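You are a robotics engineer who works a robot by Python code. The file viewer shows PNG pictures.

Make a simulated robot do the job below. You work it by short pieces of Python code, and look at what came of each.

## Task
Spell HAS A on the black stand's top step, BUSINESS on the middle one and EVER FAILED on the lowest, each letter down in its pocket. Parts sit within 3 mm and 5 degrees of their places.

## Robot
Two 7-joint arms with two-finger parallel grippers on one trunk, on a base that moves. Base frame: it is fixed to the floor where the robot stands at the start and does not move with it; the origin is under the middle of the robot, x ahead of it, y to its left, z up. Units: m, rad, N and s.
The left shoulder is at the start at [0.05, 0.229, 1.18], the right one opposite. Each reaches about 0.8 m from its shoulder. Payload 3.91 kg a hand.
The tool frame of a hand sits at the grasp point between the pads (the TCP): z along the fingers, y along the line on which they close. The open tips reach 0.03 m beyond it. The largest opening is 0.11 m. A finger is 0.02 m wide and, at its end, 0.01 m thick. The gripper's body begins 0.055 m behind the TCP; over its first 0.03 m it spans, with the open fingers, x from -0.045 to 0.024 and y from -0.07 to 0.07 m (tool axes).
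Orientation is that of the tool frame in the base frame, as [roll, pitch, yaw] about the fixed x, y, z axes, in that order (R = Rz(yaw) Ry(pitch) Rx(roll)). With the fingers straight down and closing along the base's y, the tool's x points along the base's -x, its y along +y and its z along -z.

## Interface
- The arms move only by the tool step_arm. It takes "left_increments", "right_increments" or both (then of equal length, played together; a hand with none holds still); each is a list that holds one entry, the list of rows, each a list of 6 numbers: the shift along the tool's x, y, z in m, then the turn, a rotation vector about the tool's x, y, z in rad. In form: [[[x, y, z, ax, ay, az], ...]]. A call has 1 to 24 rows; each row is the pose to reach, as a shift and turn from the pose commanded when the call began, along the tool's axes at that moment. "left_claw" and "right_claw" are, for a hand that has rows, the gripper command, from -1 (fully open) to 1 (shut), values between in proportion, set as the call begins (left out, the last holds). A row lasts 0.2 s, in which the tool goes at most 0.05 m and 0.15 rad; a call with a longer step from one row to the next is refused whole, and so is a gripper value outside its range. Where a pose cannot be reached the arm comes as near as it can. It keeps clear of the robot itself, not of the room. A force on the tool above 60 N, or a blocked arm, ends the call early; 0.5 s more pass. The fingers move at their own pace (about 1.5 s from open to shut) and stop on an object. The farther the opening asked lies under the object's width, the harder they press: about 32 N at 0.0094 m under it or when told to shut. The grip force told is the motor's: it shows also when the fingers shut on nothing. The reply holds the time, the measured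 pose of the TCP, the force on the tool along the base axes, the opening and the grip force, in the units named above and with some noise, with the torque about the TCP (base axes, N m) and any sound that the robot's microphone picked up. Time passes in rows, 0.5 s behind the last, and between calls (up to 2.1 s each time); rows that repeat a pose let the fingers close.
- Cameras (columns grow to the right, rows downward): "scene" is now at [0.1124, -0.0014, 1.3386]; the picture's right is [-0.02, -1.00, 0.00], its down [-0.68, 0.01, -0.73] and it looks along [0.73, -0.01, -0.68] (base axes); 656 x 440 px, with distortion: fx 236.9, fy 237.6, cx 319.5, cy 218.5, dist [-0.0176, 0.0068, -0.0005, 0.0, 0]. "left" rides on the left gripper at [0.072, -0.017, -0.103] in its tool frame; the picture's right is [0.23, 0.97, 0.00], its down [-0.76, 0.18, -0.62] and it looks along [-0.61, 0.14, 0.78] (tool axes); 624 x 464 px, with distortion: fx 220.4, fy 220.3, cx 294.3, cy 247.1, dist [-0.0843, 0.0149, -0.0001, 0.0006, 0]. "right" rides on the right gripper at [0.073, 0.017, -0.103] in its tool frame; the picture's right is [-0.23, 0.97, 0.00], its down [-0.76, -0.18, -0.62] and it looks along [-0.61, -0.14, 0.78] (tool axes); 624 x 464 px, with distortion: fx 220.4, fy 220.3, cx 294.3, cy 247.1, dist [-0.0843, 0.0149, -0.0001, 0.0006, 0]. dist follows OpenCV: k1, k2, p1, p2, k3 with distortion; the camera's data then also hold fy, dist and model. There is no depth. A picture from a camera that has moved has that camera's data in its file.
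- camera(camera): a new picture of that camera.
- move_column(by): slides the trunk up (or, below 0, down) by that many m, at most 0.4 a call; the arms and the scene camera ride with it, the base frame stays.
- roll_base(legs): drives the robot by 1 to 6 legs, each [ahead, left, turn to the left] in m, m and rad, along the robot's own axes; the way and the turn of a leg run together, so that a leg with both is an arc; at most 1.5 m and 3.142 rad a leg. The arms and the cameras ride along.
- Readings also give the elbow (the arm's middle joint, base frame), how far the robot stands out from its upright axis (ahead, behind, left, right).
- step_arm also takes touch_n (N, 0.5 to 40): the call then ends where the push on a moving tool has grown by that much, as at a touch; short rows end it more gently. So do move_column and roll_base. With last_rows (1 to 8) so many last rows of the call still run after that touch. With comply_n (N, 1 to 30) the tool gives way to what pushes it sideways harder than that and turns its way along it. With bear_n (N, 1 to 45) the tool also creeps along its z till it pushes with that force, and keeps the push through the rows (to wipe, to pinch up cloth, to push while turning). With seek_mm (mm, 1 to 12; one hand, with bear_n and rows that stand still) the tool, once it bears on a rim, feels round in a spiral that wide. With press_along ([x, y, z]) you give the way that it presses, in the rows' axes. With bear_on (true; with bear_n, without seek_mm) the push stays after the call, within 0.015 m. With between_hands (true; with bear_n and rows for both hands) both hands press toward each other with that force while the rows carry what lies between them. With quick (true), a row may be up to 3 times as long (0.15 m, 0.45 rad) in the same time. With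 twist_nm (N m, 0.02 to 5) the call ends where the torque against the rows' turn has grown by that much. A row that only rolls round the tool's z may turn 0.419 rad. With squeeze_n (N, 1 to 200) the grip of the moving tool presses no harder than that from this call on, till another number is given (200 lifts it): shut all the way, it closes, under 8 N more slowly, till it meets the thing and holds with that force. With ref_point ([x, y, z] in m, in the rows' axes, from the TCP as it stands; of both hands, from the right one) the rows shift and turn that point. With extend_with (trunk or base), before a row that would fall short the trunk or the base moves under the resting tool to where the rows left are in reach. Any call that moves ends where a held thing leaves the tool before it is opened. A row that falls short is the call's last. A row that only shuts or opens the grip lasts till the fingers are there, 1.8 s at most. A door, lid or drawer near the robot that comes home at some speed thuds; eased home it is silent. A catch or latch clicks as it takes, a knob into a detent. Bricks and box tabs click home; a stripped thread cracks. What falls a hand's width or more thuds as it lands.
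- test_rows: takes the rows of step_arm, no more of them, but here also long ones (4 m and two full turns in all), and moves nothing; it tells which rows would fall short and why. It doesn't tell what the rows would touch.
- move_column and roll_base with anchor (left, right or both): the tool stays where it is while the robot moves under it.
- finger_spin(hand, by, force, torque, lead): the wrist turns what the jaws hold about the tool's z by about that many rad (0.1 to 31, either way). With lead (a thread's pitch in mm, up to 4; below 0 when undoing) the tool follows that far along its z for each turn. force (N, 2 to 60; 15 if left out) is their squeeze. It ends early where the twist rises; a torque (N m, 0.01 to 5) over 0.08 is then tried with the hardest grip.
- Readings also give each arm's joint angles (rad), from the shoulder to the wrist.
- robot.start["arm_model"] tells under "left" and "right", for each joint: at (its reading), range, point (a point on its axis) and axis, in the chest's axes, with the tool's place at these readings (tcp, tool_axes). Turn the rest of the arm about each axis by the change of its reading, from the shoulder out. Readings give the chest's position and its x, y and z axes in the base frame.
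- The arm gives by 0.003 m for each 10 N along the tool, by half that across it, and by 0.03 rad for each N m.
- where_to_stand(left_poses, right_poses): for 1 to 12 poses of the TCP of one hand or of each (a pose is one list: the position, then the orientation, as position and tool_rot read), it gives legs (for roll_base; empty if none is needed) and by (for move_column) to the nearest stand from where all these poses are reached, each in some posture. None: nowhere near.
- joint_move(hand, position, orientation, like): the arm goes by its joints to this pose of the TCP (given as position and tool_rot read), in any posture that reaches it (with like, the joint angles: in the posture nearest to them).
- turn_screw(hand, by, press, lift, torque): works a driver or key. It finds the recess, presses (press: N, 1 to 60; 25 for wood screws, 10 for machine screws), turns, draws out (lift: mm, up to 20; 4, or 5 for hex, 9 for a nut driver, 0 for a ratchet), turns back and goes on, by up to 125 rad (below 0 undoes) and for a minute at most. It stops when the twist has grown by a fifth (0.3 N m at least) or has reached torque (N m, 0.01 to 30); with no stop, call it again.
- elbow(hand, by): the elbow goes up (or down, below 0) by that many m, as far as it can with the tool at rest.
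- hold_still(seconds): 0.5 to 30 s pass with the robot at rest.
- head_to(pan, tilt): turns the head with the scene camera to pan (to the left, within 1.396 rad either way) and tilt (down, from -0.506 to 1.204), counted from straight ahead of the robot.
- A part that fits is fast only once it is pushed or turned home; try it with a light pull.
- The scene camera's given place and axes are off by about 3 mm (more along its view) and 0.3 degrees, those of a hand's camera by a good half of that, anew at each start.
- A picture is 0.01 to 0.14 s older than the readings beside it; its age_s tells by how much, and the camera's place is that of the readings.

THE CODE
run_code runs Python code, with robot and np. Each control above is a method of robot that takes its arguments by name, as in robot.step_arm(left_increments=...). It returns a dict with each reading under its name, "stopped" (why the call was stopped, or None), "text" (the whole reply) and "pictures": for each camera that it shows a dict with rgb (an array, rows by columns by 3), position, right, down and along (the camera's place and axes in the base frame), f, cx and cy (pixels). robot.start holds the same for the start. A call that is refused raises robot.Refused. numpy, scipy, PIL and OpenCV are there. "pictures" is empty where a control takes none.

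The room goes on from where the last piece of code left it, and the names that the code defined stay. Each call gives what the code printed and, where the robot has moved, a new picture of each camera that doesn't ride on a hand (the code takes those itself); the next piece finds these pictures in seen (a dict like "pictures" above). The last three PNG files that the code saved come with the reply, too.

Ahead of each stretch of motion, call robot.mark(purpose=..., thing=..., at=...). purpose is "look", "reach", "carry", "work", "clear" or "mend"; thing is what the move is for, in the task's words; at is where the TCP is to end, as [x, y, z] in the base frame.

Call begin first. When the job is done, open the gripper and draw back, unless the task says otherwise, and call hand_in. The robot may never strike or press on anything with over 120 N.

Request:
begin()

```text
The code runs in /workdir/runs/start0.
clock: 0.0
left_position: [0.5045, 0.0504, 1.1337]
left_tool_rot: [-3.141, 0.001, 3.141]
left_wrist_force: [0.4, 0.3, 0.1]
left_moment: [-0.01, 0.01, -0.02]
left_width: 0.1098
left_grasp_force: 0.1
left_joint angles: [1.892, 0.279, -1.595, 1.299, -1.288, 1.714, -2.105]
left_elbow: [0.3384, 0.2966, 1.2741]
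right_position: [0.3936, -0.3195, 1.0562]
right_tool_rot: [3.141, 0.001, 3.139]
right_wrist_force: [-0.4, -0.8, 0.2]
right_moment: [0.0, -0.04, 0.03]
right_width: 0.1098
right_grasp_force: 0.0
right_joint angles: [-0.456, 2.234, 0.375, 2.011, 2.059, -1.19, 0.621]
right_elbow: [0.1532, -0.4691, 1.3481]
trunk travel left (down, up): [-0.4, 0.103]
robot x, y, heading: [0.0015, -0.0019, 0.002]
stands out: [0.552, 0.295, 0.357, 0.544]
chest position: [-0.0001, 0.0002, 1.1794]
chest axes: [[1.0, 0.0, 0.0], [0.0, 1.0, 0.0], [0.0, 0.0, 1.0]]
head pan, tilt: [-0.017, 0.745]
at 0 s; pictures: scene
```

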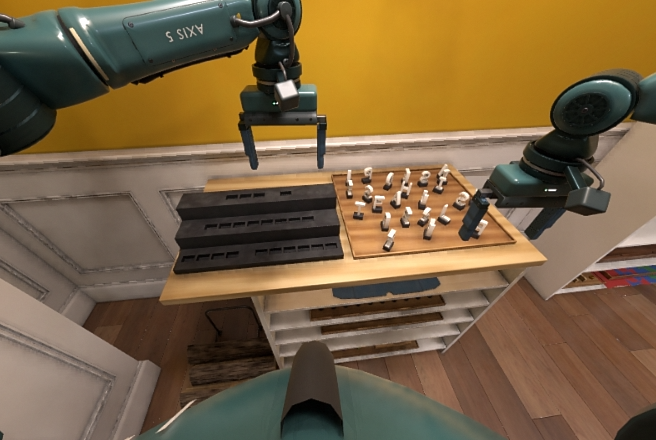

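```python
import numpy as np, cv2, os, json
from PIL import Image
print(robot.start.keys())
for k,v in robot.start.items():
    if k not in('pictures',): print(k, v)
def save(p,name,scale=1,crop=None):
    im=p['rgb'] if isinstance(p,dict) else p
    if crop is not None:
        x0,y0,x1,y1=crop; im=im[y0:y1,x0:x1]
    if scale!=1: im=cv2.resize(im,None,fx=scale,fy=scale,interpolation=cv2.INTER_CUBIC)
    Image.fromarray(im).save(name)
r=robot.camera(camera='scene'); S0=r['pictures']['scene']
print({k:v for k,v in S0.items() if k!='rgb'})
r=robot.camera(camera='left'); L0=r['pictures']['left']
print({k:v for k,v in L0.items() if k!='rgb'})
r=robot.camera(camera='right'); R0=r['pictures']['right']
print({k:v for k,v in R0.items() if k!='rgb'})
save(S0,'s.png',4,(150,140,560,320)); save(L0,'l.png',2); save(R0,'r.png',2)
```

```text
dict_keys(['stopped', 'text', 'clock', 'left_position', 'left_tool_rot', 'left_wrist_force', 'left_moment', 'left_width', 'left_grasp_force', 'left_joint angles', 'left_elbow', 'right_position', 'right_tool_rot', 'right_wrist_force', 'right_moment', 'right_width', 'right_grasp_force', 'right_joint angles', 'right_elbow', 'trunk travel left (down, up)', 'robot x, y, heading', 'stands out', 'chest position', 'chest axes', 'head pan, tilt', 'pictures', 'arm_model'])
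stopped None
text clock: 0.0
left_position: [0.5045, 0.0504, 1.1337]
left_tool_rot: [-3.141, 0.001, 3.141]
left_wrist_force: [0.4, 0.3, 0.1]
left_moment: [-0.01, 0.01, -0.02]
left_width: 0.1098
left_grasp_force: 0.1
left_joint angles: [1.892, 0.279, -1.595, 1.299, -1.288, 1.714, -2.105]
left_elbow: [0.3384, 0.2966, 1.2741]
right_position: [0.3936, -0.3195, 1.0562]
right_tool_rot: [3.141, 0.001, 3.139]
right_wrist_force: [-0.4, -0.8, 0.2]
right_moment: [0.0, -0.04, 0.03]
right_width: 0.1098
right_grasp_force: 0.0
right_joint angles: [-0.456, 2.234, 0.375, 2.011, 2.059, -1.19, 0.621]
right_elbow: [0.1532, -0.4691, 1.3481]
trunk travel left (down, up): [-0.4, 0.103]
robot x, y, heading: [0.0015, -0.0019, 0.002]
stands out: [0.552, 0.295, 0.357, 0.544]
chest position: [-0.0001, 0.0002, 1.1794]
chest axes: [[1.0, 0.0, 0.0], [0.0, 1.0, 0.0], [0.0, 0.0, 1.0]]
head pan, tilt: [-0.017, 0.745]
clock 0.0
left_position [0.5045, 0.0504, 1.1337]
left_tool_rot [-3.141, 0.001, 3.141]
left_wrist_force [0.4, 0.3, 0.1]
left_moment [-0.01, 0.01, -0.02]
left_width 0.1098
left_grasp_force 0.1
left_joint angles [1.892, 0.279, -1.595, 1.299, -1.288, 1.714, -2.105]
left_elbow [0.3384, 0.2966, 1.2741]
right_position [0.3936, -0.3195, 1.0562]
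right_tool_rot [3.141, 0.001, 3.139]
right_wrist_force [-0.4, -0.8, 0.2]
right_moment [0.0, -0.04, 0.03]
right_width 0.1098
right_grasp_force 0.0
right_joint angles [-0.456, 2.234, 0.375, 2.011, 2.059, -1.19, 0.621]
right_elbow [0.1532, -0.4691, 1.3481]
trunk travel left (down, up) [-0.4, 0.103]
robot x, y, heading [0.0015, -0.0019, 0.002]
stands out [0.552, 0.295, 0.357, 0.544]
chest position [-0.0001, 0.0002, 1.1794]
chest axes [[1.0, 0.0, 0.0], [0.0, 1.0, 0.0], [0.0, 0.0, 1.0]]
head pan, tilt [-0.017, 0.745]
arm_model {'left': {'at': [1.89246, 0.27978, -1.59575, 1.29922, -1.28858, 1.71409, -2.10557], 'range': [[-1.15192, 2.96706], [-0.40143, 2.56563], [-2.56563, 2.56563], [0.03491, 2.51327], [-2.86234, 2.86234], [-2.00713, 2.00713], [-3.00197, 3.00197]], 'point': [[0.05, 0.1646, 0.0], [0.05, 0.229, 0.0], [0.1348, 0.2547, 0.0283], [0.3381, 0.2954, 0.0955], [0.4026, 0.2241, 0.1147], [0.5055, 0.0504, 0.1438], [0.5055, 0.0504, 0.0888]], 'axis': [[0.0, -1.0, 0.0], [-0.3162, 0.0, 0.9487], [-0.9118, -0.2761, -0.3039], [0.3095, 0.024, -0.9506], [-0.5045, 0.8516, -0.1427], [0.8604, 0.5097, 0.0001], [-0.0001, 0.0, 1.0]], 'slides': [False, False, False, False, False, False, False], 'tcp': [0.5055, 0.0504, -0.0462], 'tool_axes': [[-1.0, -0.0001, -0.0001], [-0.0001, 1.0, 0.0], [0.0001, 0.0, -1.0]]}, 'right': {'at': [-0.45588, 2.23402, 0.37542, 2.01097, 2.05984, -1.19014, 0.62046], 'range': [[-1.15192, 2.96706], [-0.40143, 2.56563], [-2.56563, 2.56563], [0.03491, 2.51327], [-2.86234, 2.86234], [-2.00713, 2.00713], [-3.00197, 3.00197]], 'point': [[0.05, -0.1646, 0.0], [0.05, -0.229, 0.0], [0.0752, -0.3023, 0.0514], [0.1533, -0.4688, 0.1684], [0.2389, -0.4293, 0.1414], [0.393, -0.3191, 0.0657], [0.393, -0.3191, 0.0107]], 'axis': [[0.0, -1.0, 0.0], [-0.8979, 0.0, 0.4402], [0.271, -0.788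, 0.5528], [-0.0065, 0.5728, 0.8197], [0.7553, 0.54, -0.3714], [0.5816, -0.8135, -0.0001], [0.0, 0.0001, -1.0]], 'slides': [False, False, False, False, False, False, False], 'tcp': [0.393, -0.3191, -0.1243], 'tool_axes': [[-1.0, -0.0002, 0.0], [-0.0002, 1.0, 0.0001], [0.0, 0.0001, -1.0]]}}
{'position': array([ 0.1124, -0.0014,  1.3386]), 'right': array([-0.0172, -0.9999,  0.    ]), 'down': array([-0.6782,  0.0117, -0.7348]), 'along': array([ 0.7347, -0.0126, -0.6783]), 'f': 236.9, 'cx': 319.5, 'cy': 218.5, 'fy': 237.6, 'dist': array([-0.0176,  0.0068, -0.0005,  0.    ,  0.    ]), 'model': 'radial', 'age_s': 0.047}
{'position': array([0.4334, 0.0332, 1.2372]), 'right': array([-2.253e-01,  9.743e-01, -6.000e-04]), 'down': array([0.7621, 0.1766, 0.6228]), 'along': array([ 0.6069,  0.1399, -0.7824]), 'f': 220.4, 'cx': 294.3, 'cy': 247.1, 'fy': 220.3, 'dist': array([-0.0843,  0.0149, -0.0001,  0.0006,  0.    ]), 'model': 'radial', 'age_s': 0.024}
{'position': array([ 0.3211, -0.3019,  1.1586]), 'right': array([ 2.275e-01,  9.738e-01, -1.000e-04]), 'down': array([ 0.7607, -0.1777,  0.6243]), 'along': array([ 0.6079, -0.1422, -0.7812]), 'f': 220.4, 'cx': 294.3, 'cy': 247.1, 'fy': 220.3, 'dist': array([-0.0843,  0.0149, -0.0001,  0.0006,  0.    ]), 'model': 'radial', 'age_s': 0.041}
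at 0 s; pictures: s.png, l.png, r.png
```

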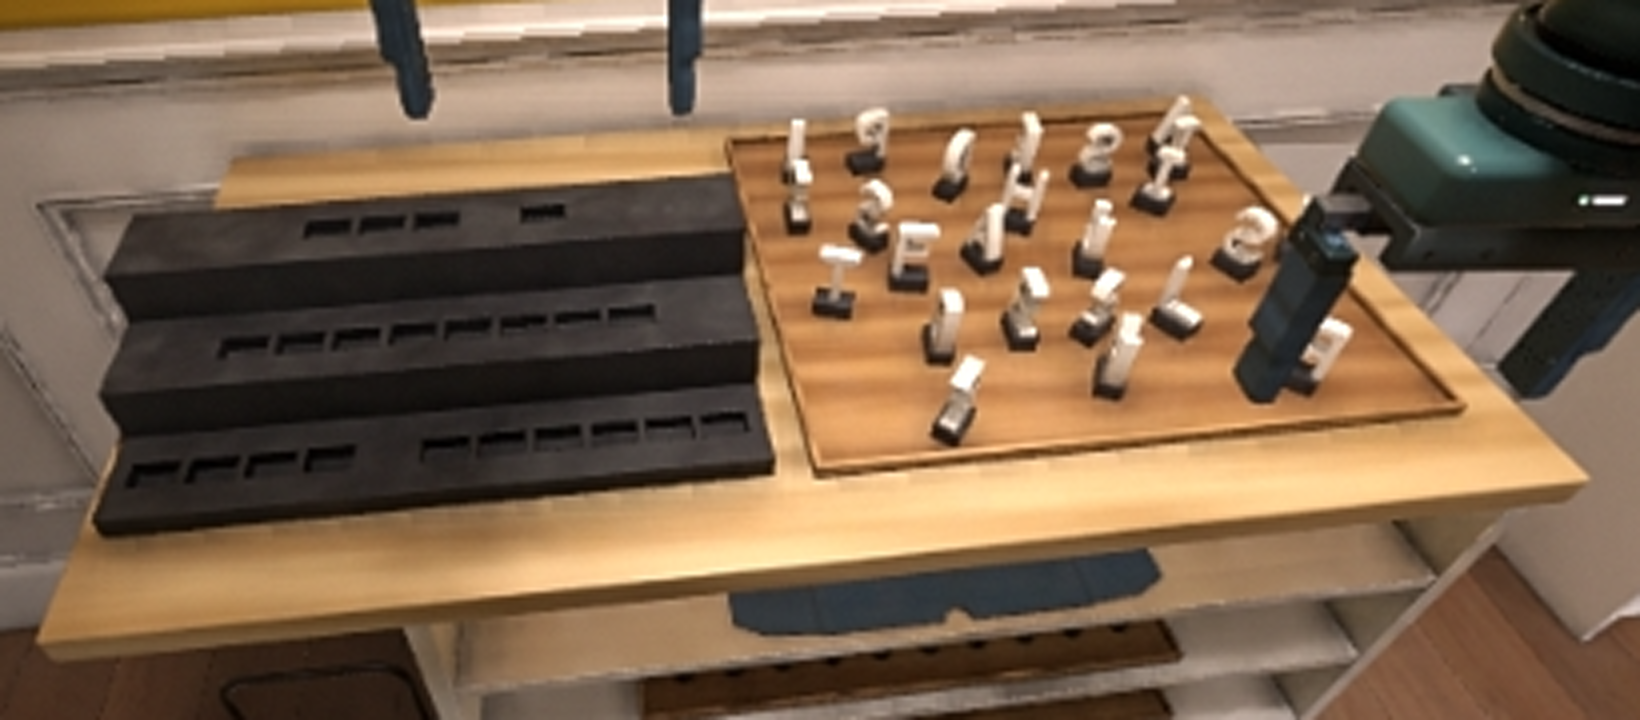

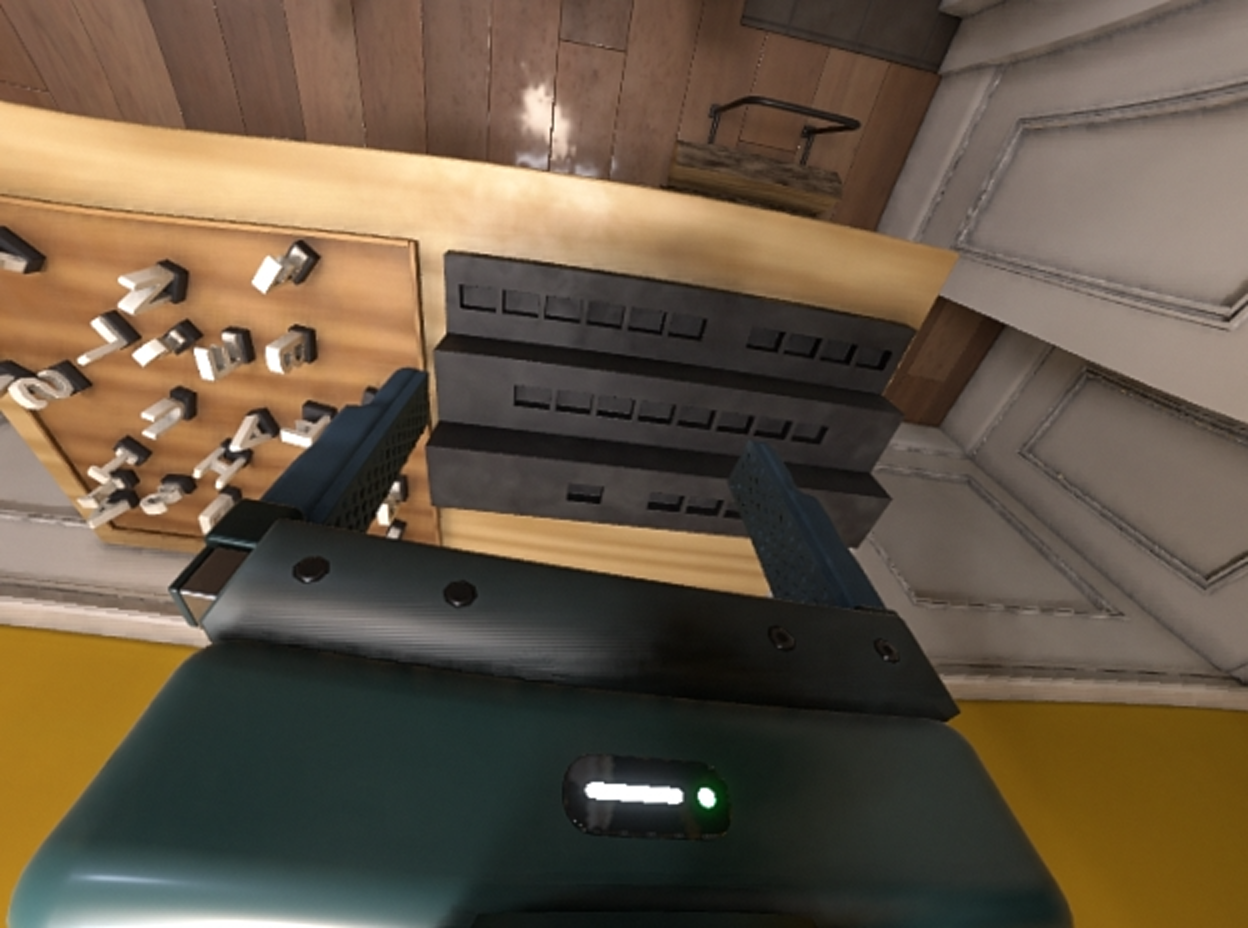

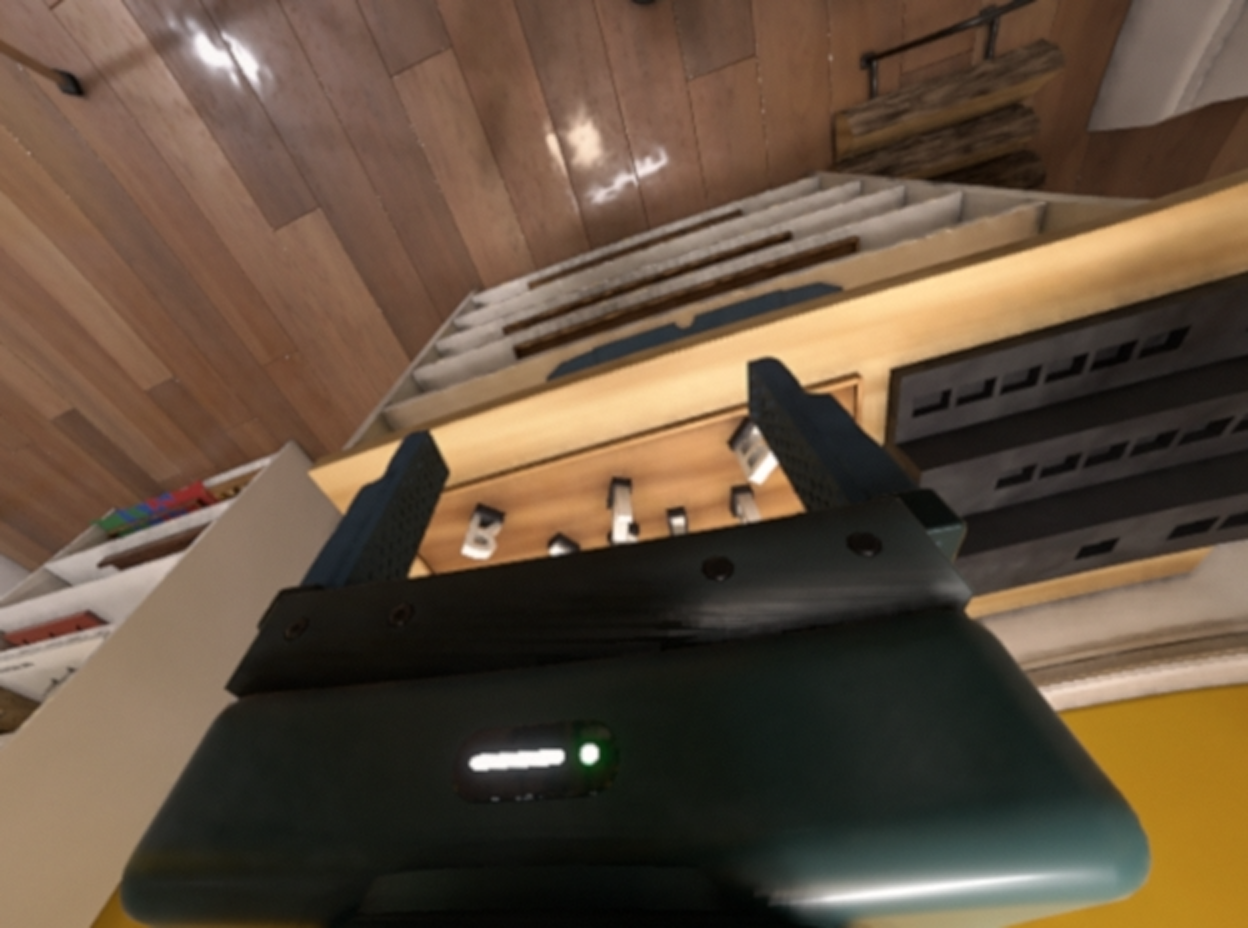

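```python
def grab(cam,n=6):
    ps=[robot.camera(camera=cam)['pictures'][cam] for _ in range(n)]
    p=dict(ps[-1]); p['rgb']=np.clip(np.mean([q['rgb'].astype(np.float32) for q in ps],0)+.5,0,255).astype(np.uint8)
    p['position']=np.mean([q['position'] for q in ps],0)
    p['all']=ps
    return p
def Kof(p): return np.array([[p['f'],0,p['cx']],[0,p['fy'],p['cy']],[0,0,1.]])
def Rof(p):
    R=np.array([p['right'],p['down'],p['along']],float)
    u,s,vt=np.linalg.svd(R); return u@vt
def proj(p,X):
    X=np.atleast_2d(np.array(X,float)); c=(X-p['position'])@Rof(p).T
    x=c[:,0]/c[:,2]; y=c[:,1]/c[:,2]; k1,k2,p1,p2,k3=p['dist']; r2=x*x+y*y
    f=1+k1*r2+k2*r2*r2+k3*r2**3
    xd=x*f+2*p1*x*y+p2*(r2+2*x*x); yd=y*f+p1*(r2+2*y*y)+2*p2*x*y
    return np.stack([p['f']*xd+p['cx'],p['fy']*yd+p['cy']],1)
def ray(p,uv):
    uv=np.atleast_2d(np.array(uv,float))
    n=cv2.undistortPointsIter(uv.reshape(-1,1,2),Kof(p),np.array(p['dist'],float),None,None,(3,100,1e-10)).reshape(-1,2)
    d=np.c_[n,np.ones(len(n))]@Rof(p); return d/np.linalg.norm(d,axis=1,keepdims=True)
def onz(p,uv,z):
    d=ray(p,uv); t=(z-p['position'][2])/d[:,2]; return p['position']+d*t[:,None]
def tri(obs):
    A=np.zeros((3,3));b=np.zeros(3)
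    for p,uv in obs:
        d=ray(p,uv)[0]; M=np.eye(3)-np.outer(d,d); A+=M;b+=M@p['position']
    X=np.linalg.solve(A,b)
    return X,[np.round(proj(p,X)[0]-np.array(uv),2) for p,uv in obs]
def zoom(p,name,crop,scale,gamma=1.0,grid=10,pts=None,rot=False):
    x0,y0,x1,y1=crop
    im=p['rgb']
    M=np.array([[scale,0,-(x0-.5)*scale-.5],[0,scale,-(y0-.5)*scale-.5]])
    im=cv2.warpAffine(im,M,(int((x1-x0)*scale),int((y1-y0)*scale)),flags=cv2.INTER_CUBIC)
    if gamma!=1: im=(255*(im/255.)**gamma).astype(np.uint8)
    im=np.ascontiguousarray(im)
    if grid:
        for x in range((x0//grid+1)*grid,x1,grid):
            X=int((x-x0+.5)*scale); cv2.line(im,(X,0),(X,8),(0,255,0),1); cv2.putText(im,str(x),(X-12,20),0,.4,(0,255,0),1)
        for y in range((y0//grid+1)*grid,y1,grid):
            Y=int((y-y0+.5)*scale); cv2.line(im,(0,Y),(8,Y),(0,255,0),1); cv2.putText(im,str(y),(10,Y+4),0,.4,(0,255,0),1)
    if pts is not None:
        for u,v in pts: cv2.circle(im,(int((u-x0+.5)*scale),int((v-y0+.5)*scale)),2,(255,0,0),-1)
    if name: Image.fromarray(im).save(name)
    return im
S0=grab('scene',8);L0=grab('left',8);R0=grab('right',8)
print([q['position'] for q in L0['all']])
print(np.std([q['rgb'].astype(float) for q in S0['all']],0).mean())
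zoom(S0,'s.png',(330,155,520,265),8)
zoom(L0,'l.png',(0,90,230,290),6)
zoom(S0,'s2.png',(160,170,360,290),8,0.6)
```

```text
[array([0.4334, 0.0332, 1.2372]), array([0.4334, 0.0332, 1.2372]), array([0.4334, 0.0332, 1.2372]), array([0.4334, 0.0332, 1.2372]), array([0.4334, 0.0332, 1.2372]), array([0.4334, 0.0332, 1.2372]), array([0.4334, 0.0332, 1.2372]), array([0.4334, 0.0332, 1.2372])]
0.7242020589577941
at 0 s; pictures: s.png, l.png, s2.png
```

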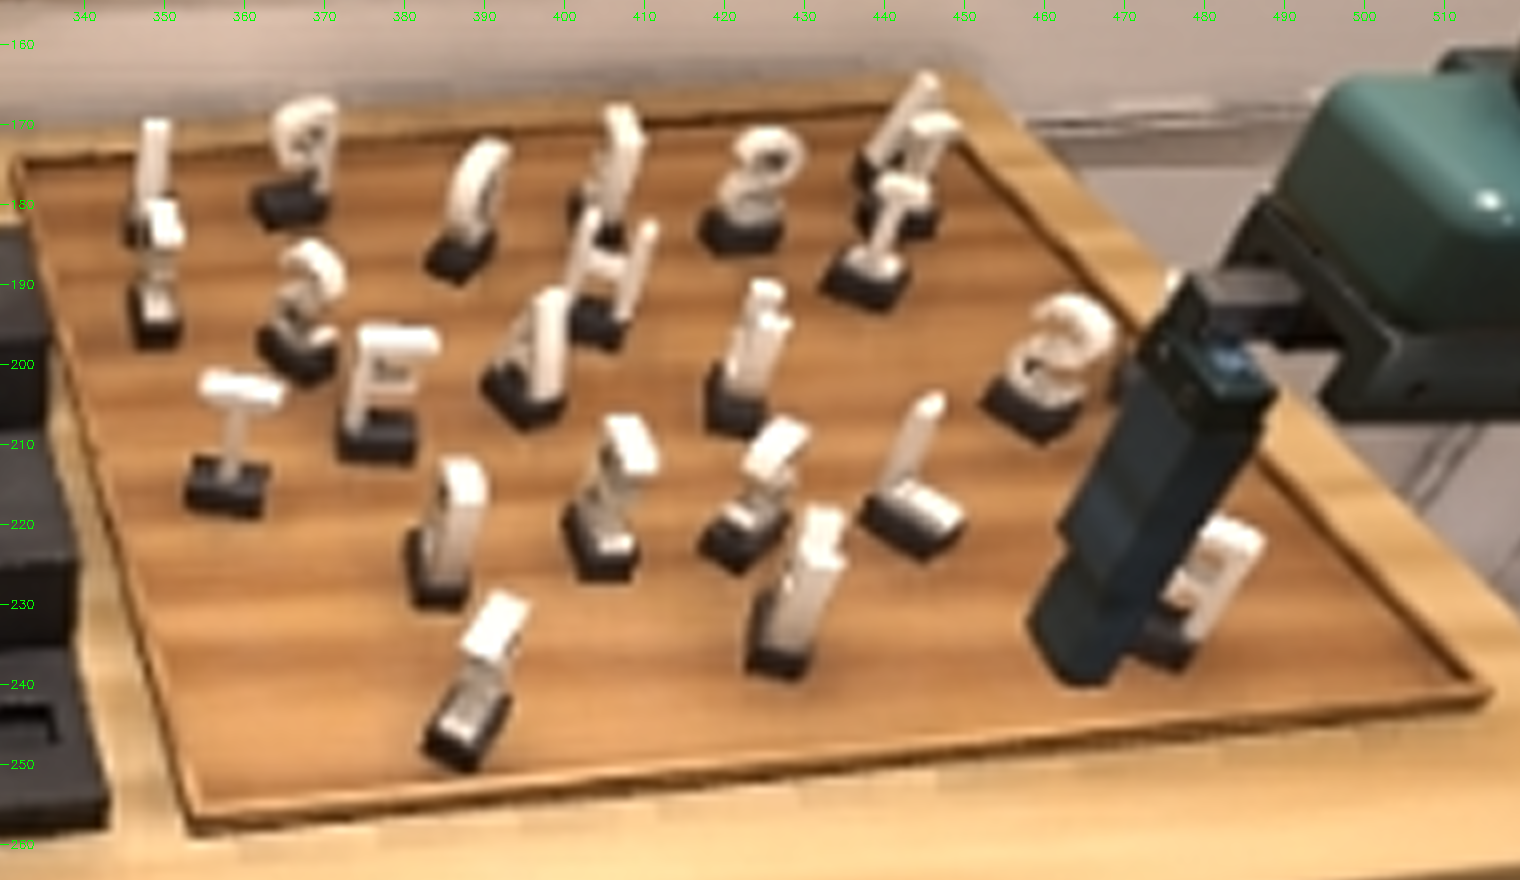

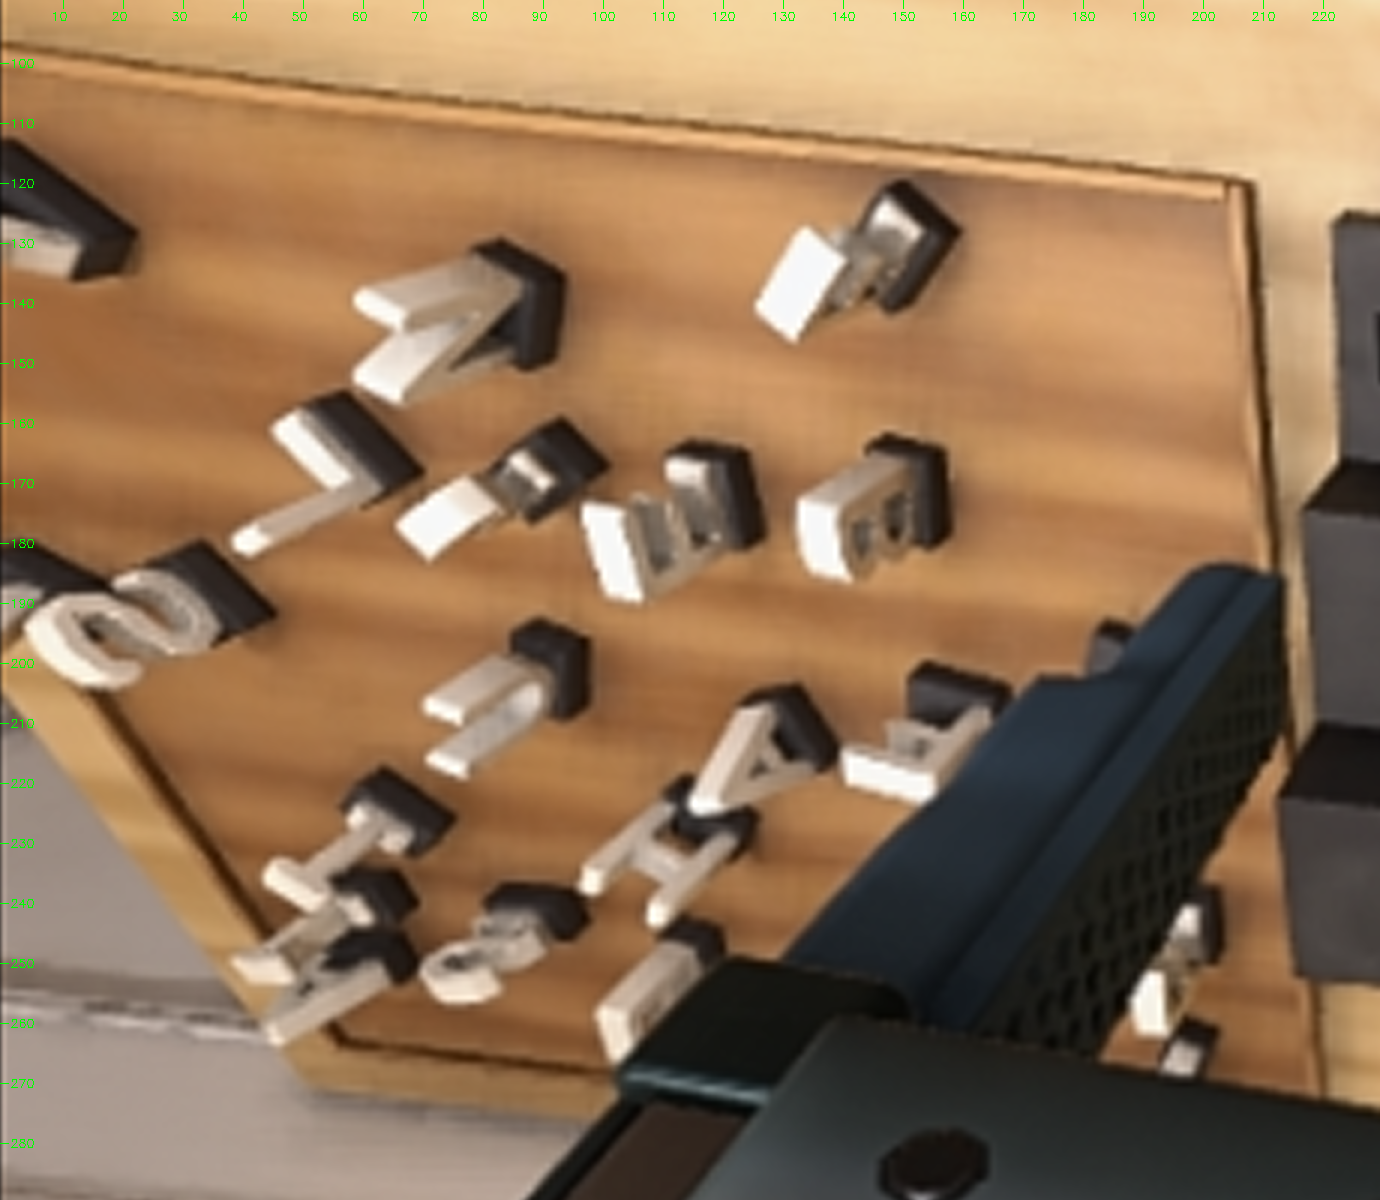

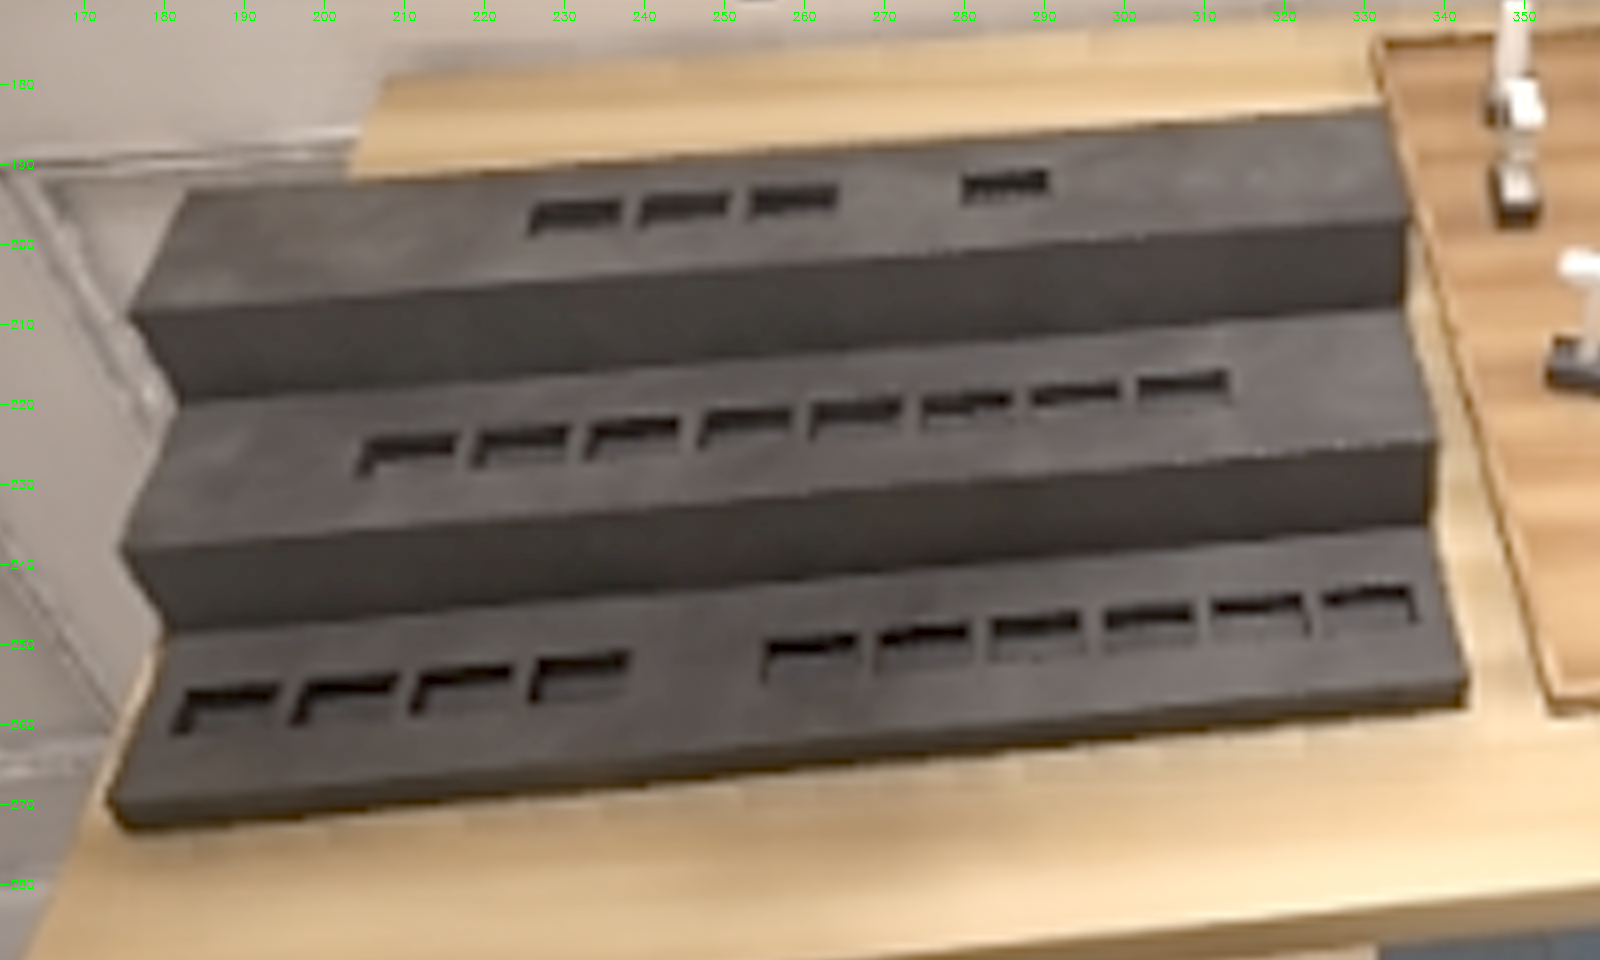

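```python
zoom(L0,'l.png',(195,110,340,270),9,0.6)
zoom(L0,'l2.png',(330,125,480,285),9,0.6)
zoom(R0,'r.png',(410,120,624,320),7,0.6)
```

```text
at 0 s; pictures: l.png, l2.png, r.png
```

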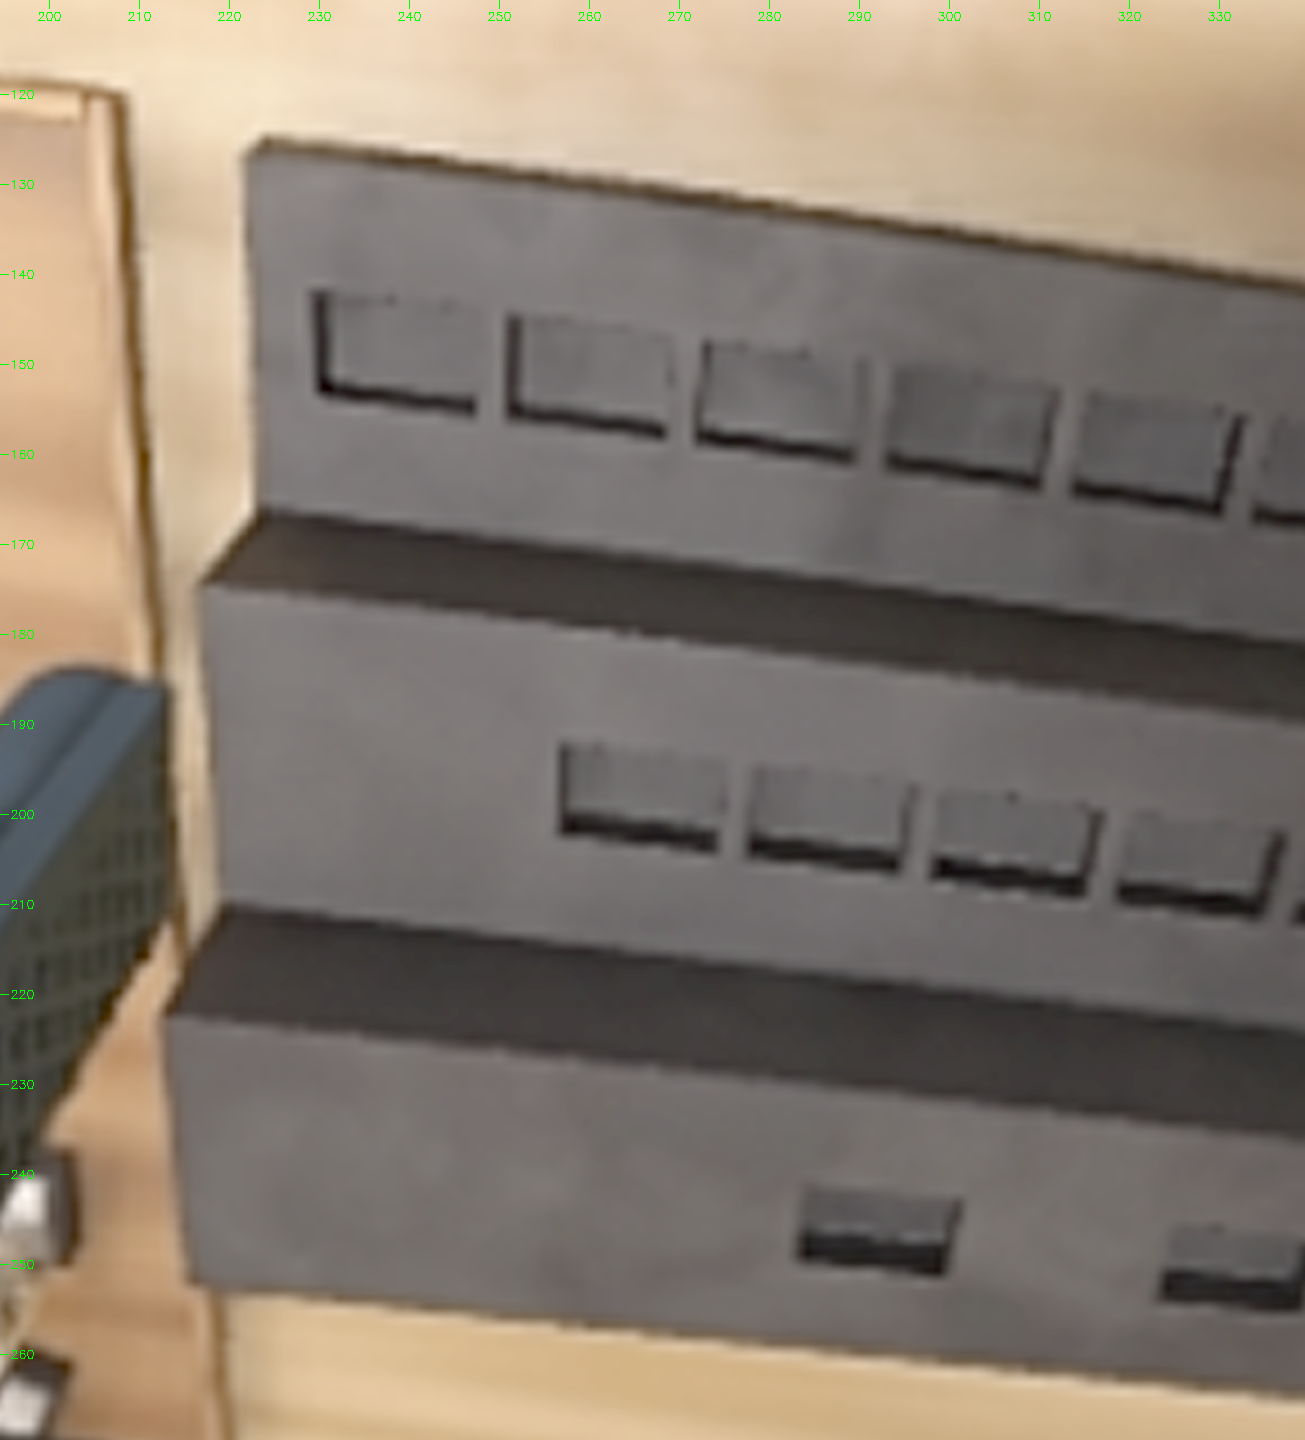

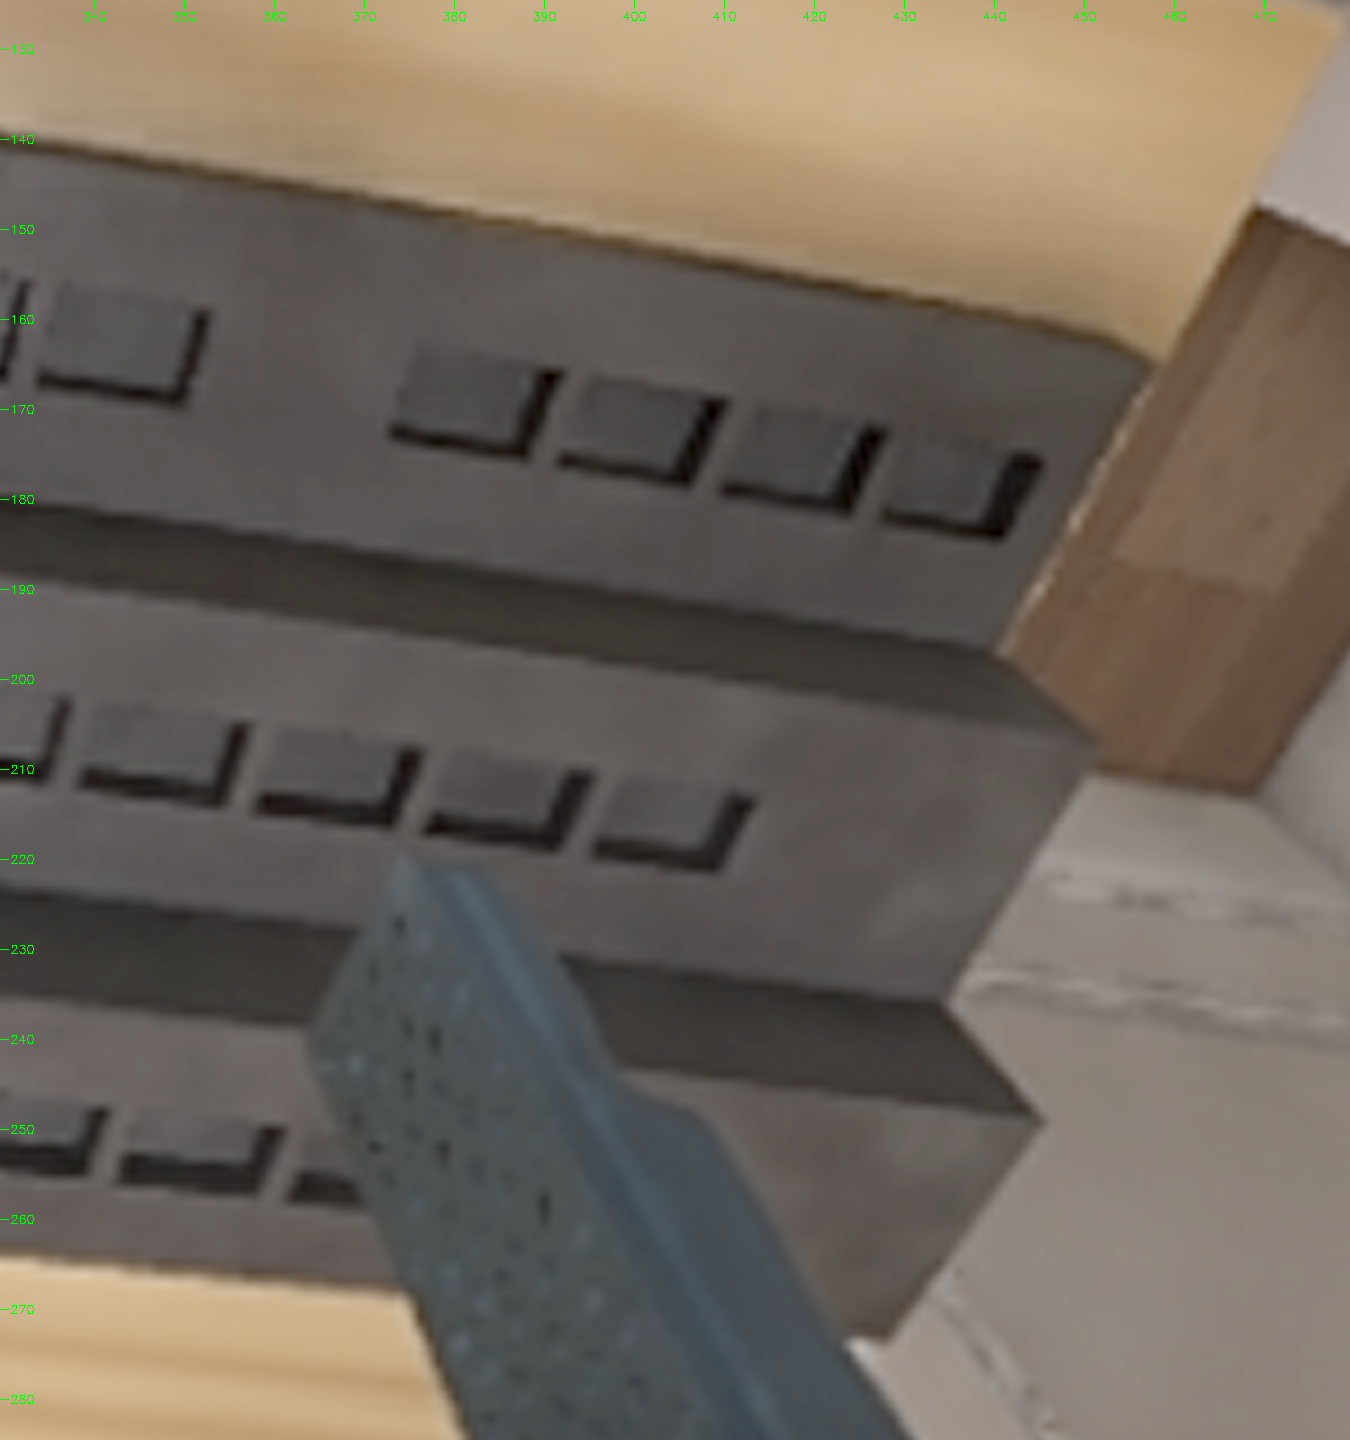

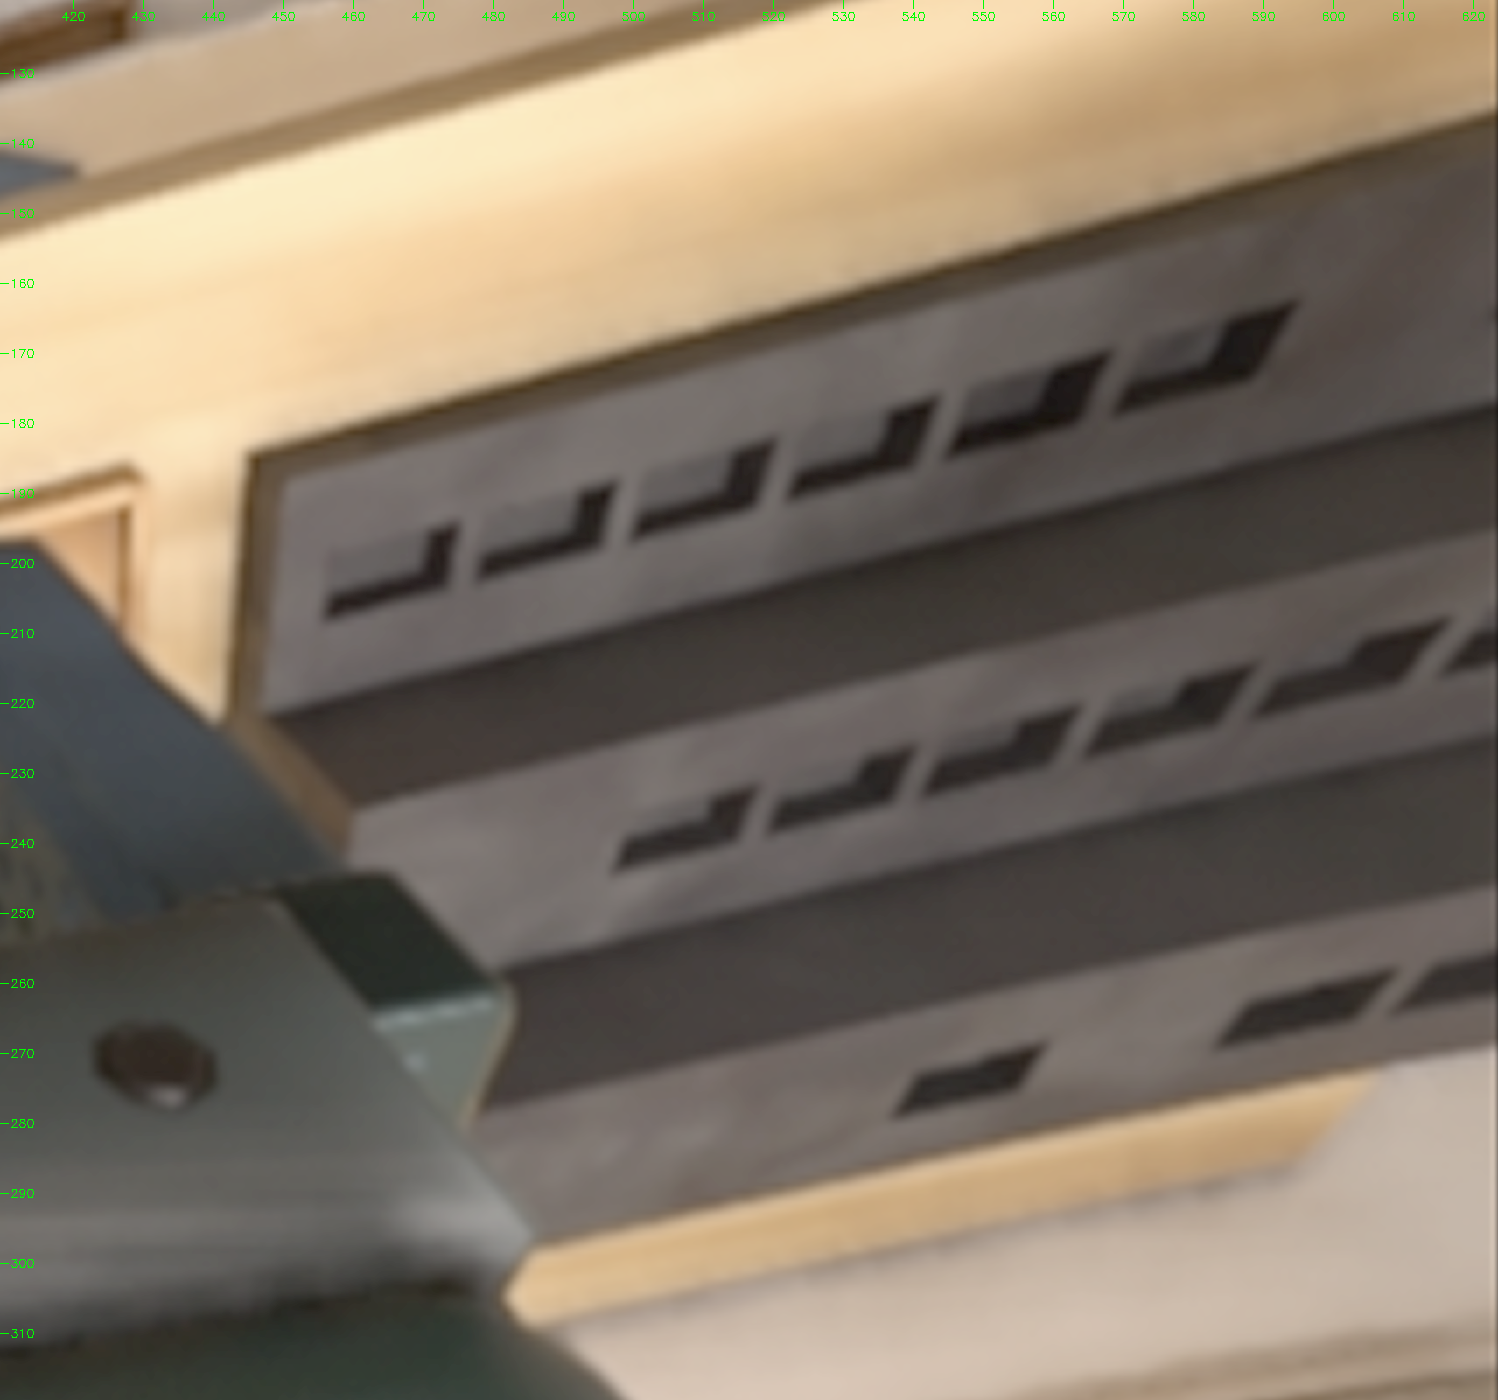

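```python
def Z(x0,y0,s): return lambda X,Y:(x0+X/s-.5,y0+Y/s-.5)
s=Z(160,170,8); l1=Z(195,110,9); l2=Z(330,125,9); rr=Z(410,120,7)
C={'lowFR':[(S0,s(1468,678)),(L0,l1(245,155)),(R0,rr(283,483))],
'lowFRb':[(S0,s(1466,706)),(L0,l1(264,136)),(R0,rr(247,455))],
'lowBR':[(S0,s(1430,524)),(L0,l1(259,511)),(R0,rr(262,718))],
'midFR':[(S0,s(1438,440)),(L0,l1(203,581)),(R0,rr(355,812))],
'midBR':[(S0,s(1404,306)),(L0,l1(222,905))],
'topFR':[(S0,s(1410,215)),(L0,l1(163,1012))],
'topBR':[(S0,s(1383,107)),(L0,l1(188,1282))],
'lowFL':[(S0,s(107,803)),(L0,l2(1156,362))],
'lowBL':[(S0,s(166,634)),(L0,l2(997,655))],
'midFL':[(S0,s(121,549)),(L0,l2(1103,745))],
'midBL':[(S0,s(180,405)),(L0,l2(946,1005))],
'topFL':[(S0,s(130,315)),(L0,l2(1046,1118))],
'topBL':[(S0,s(187,191)),(L0,l2(887,1342))],
'trayFL':[(S0,s(1548,697)),(L0,l1(122,95)),(R0,rr(143,482))],
}
for k,o in C.items():
    X,e=tri(o); print(k,np.round(X,4),e)
```

```text
lowFR [ 0.5269 -0.075   0.8159] [array([0.35, 0.97]), array([ 0.24, -0.11]), array([0.61, 1.65])]
lowFRb [ 0.5263 -0.0755  0.8004] [array([0.41, 1.1 ]), array([0.18, 0.03]), array([0.75, 1.66])]
lowBR [ 0.5973 -0.0678  0.8178] [array([0.62, 1.25]), array([0.47, 0.32]), array([0.92, 1.66])]
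midFR [ 0.5967 -0.0678  0.8618] [array([0.49, 1.37]), array([0.24, 0.51]), array([1.03, 1.71])]
midBR [ 0.6568 -0.0577  0.8793] [array([ 0.12, -0.06]), array([ 0.22, -0.04])]
topFR [ 0.6554 -0.0575  0.9229] [array([ 0., -0.]), array([ 0., -0.])]
topBR [ 0.7189 -0.0514  0.9262] [array([ 0.02, -0.01]), array([ 0.04, -0.01])]
lowFL [0.4868 0.3812 0.8117] [array([0.78, 0.36]), array([0.98, 0.54])]
lowBL [0.559  0.3901 0.8116] [array([1.12, 0.57]), array([1.38, 0.85])]
midFL [0.5579 0.3876 0.8584] [array([0.75, 0.45]), array([0.96, 0.66])]
midBL [0.6301 0.3963 0.8581] [array([0.86, 0.58]), array([1.07, 0.84])]
topFL [0.6292 0.3967 0.9026] [array([0.75, 0.59]), array([0.98, 0.86])]
topBL [0.7034 0.4063 0.901 ] [array([0.97, 0.83]), array([1.2, 1.2])]
trayFL [ 0.5248 -0.1037  0.8053] [array([0.31, 1.41]), array([-0.53,  0.82]), array([1.21, 1.18])]
at 0 s; pictures: none, as the robot has not moved
```

```python
zoom(S0,'s.png',(0,120,330,440),4,0.7,grid=20)
zoom(S0,'s2.png',(326,120,656,440),4,0.7,grid=20)
zoom(R0,'r.png',(130,0,624,330),3,0.8,grid=20)
```

```text
at 0 s; pictures: s.png, s2.png, r.png
```

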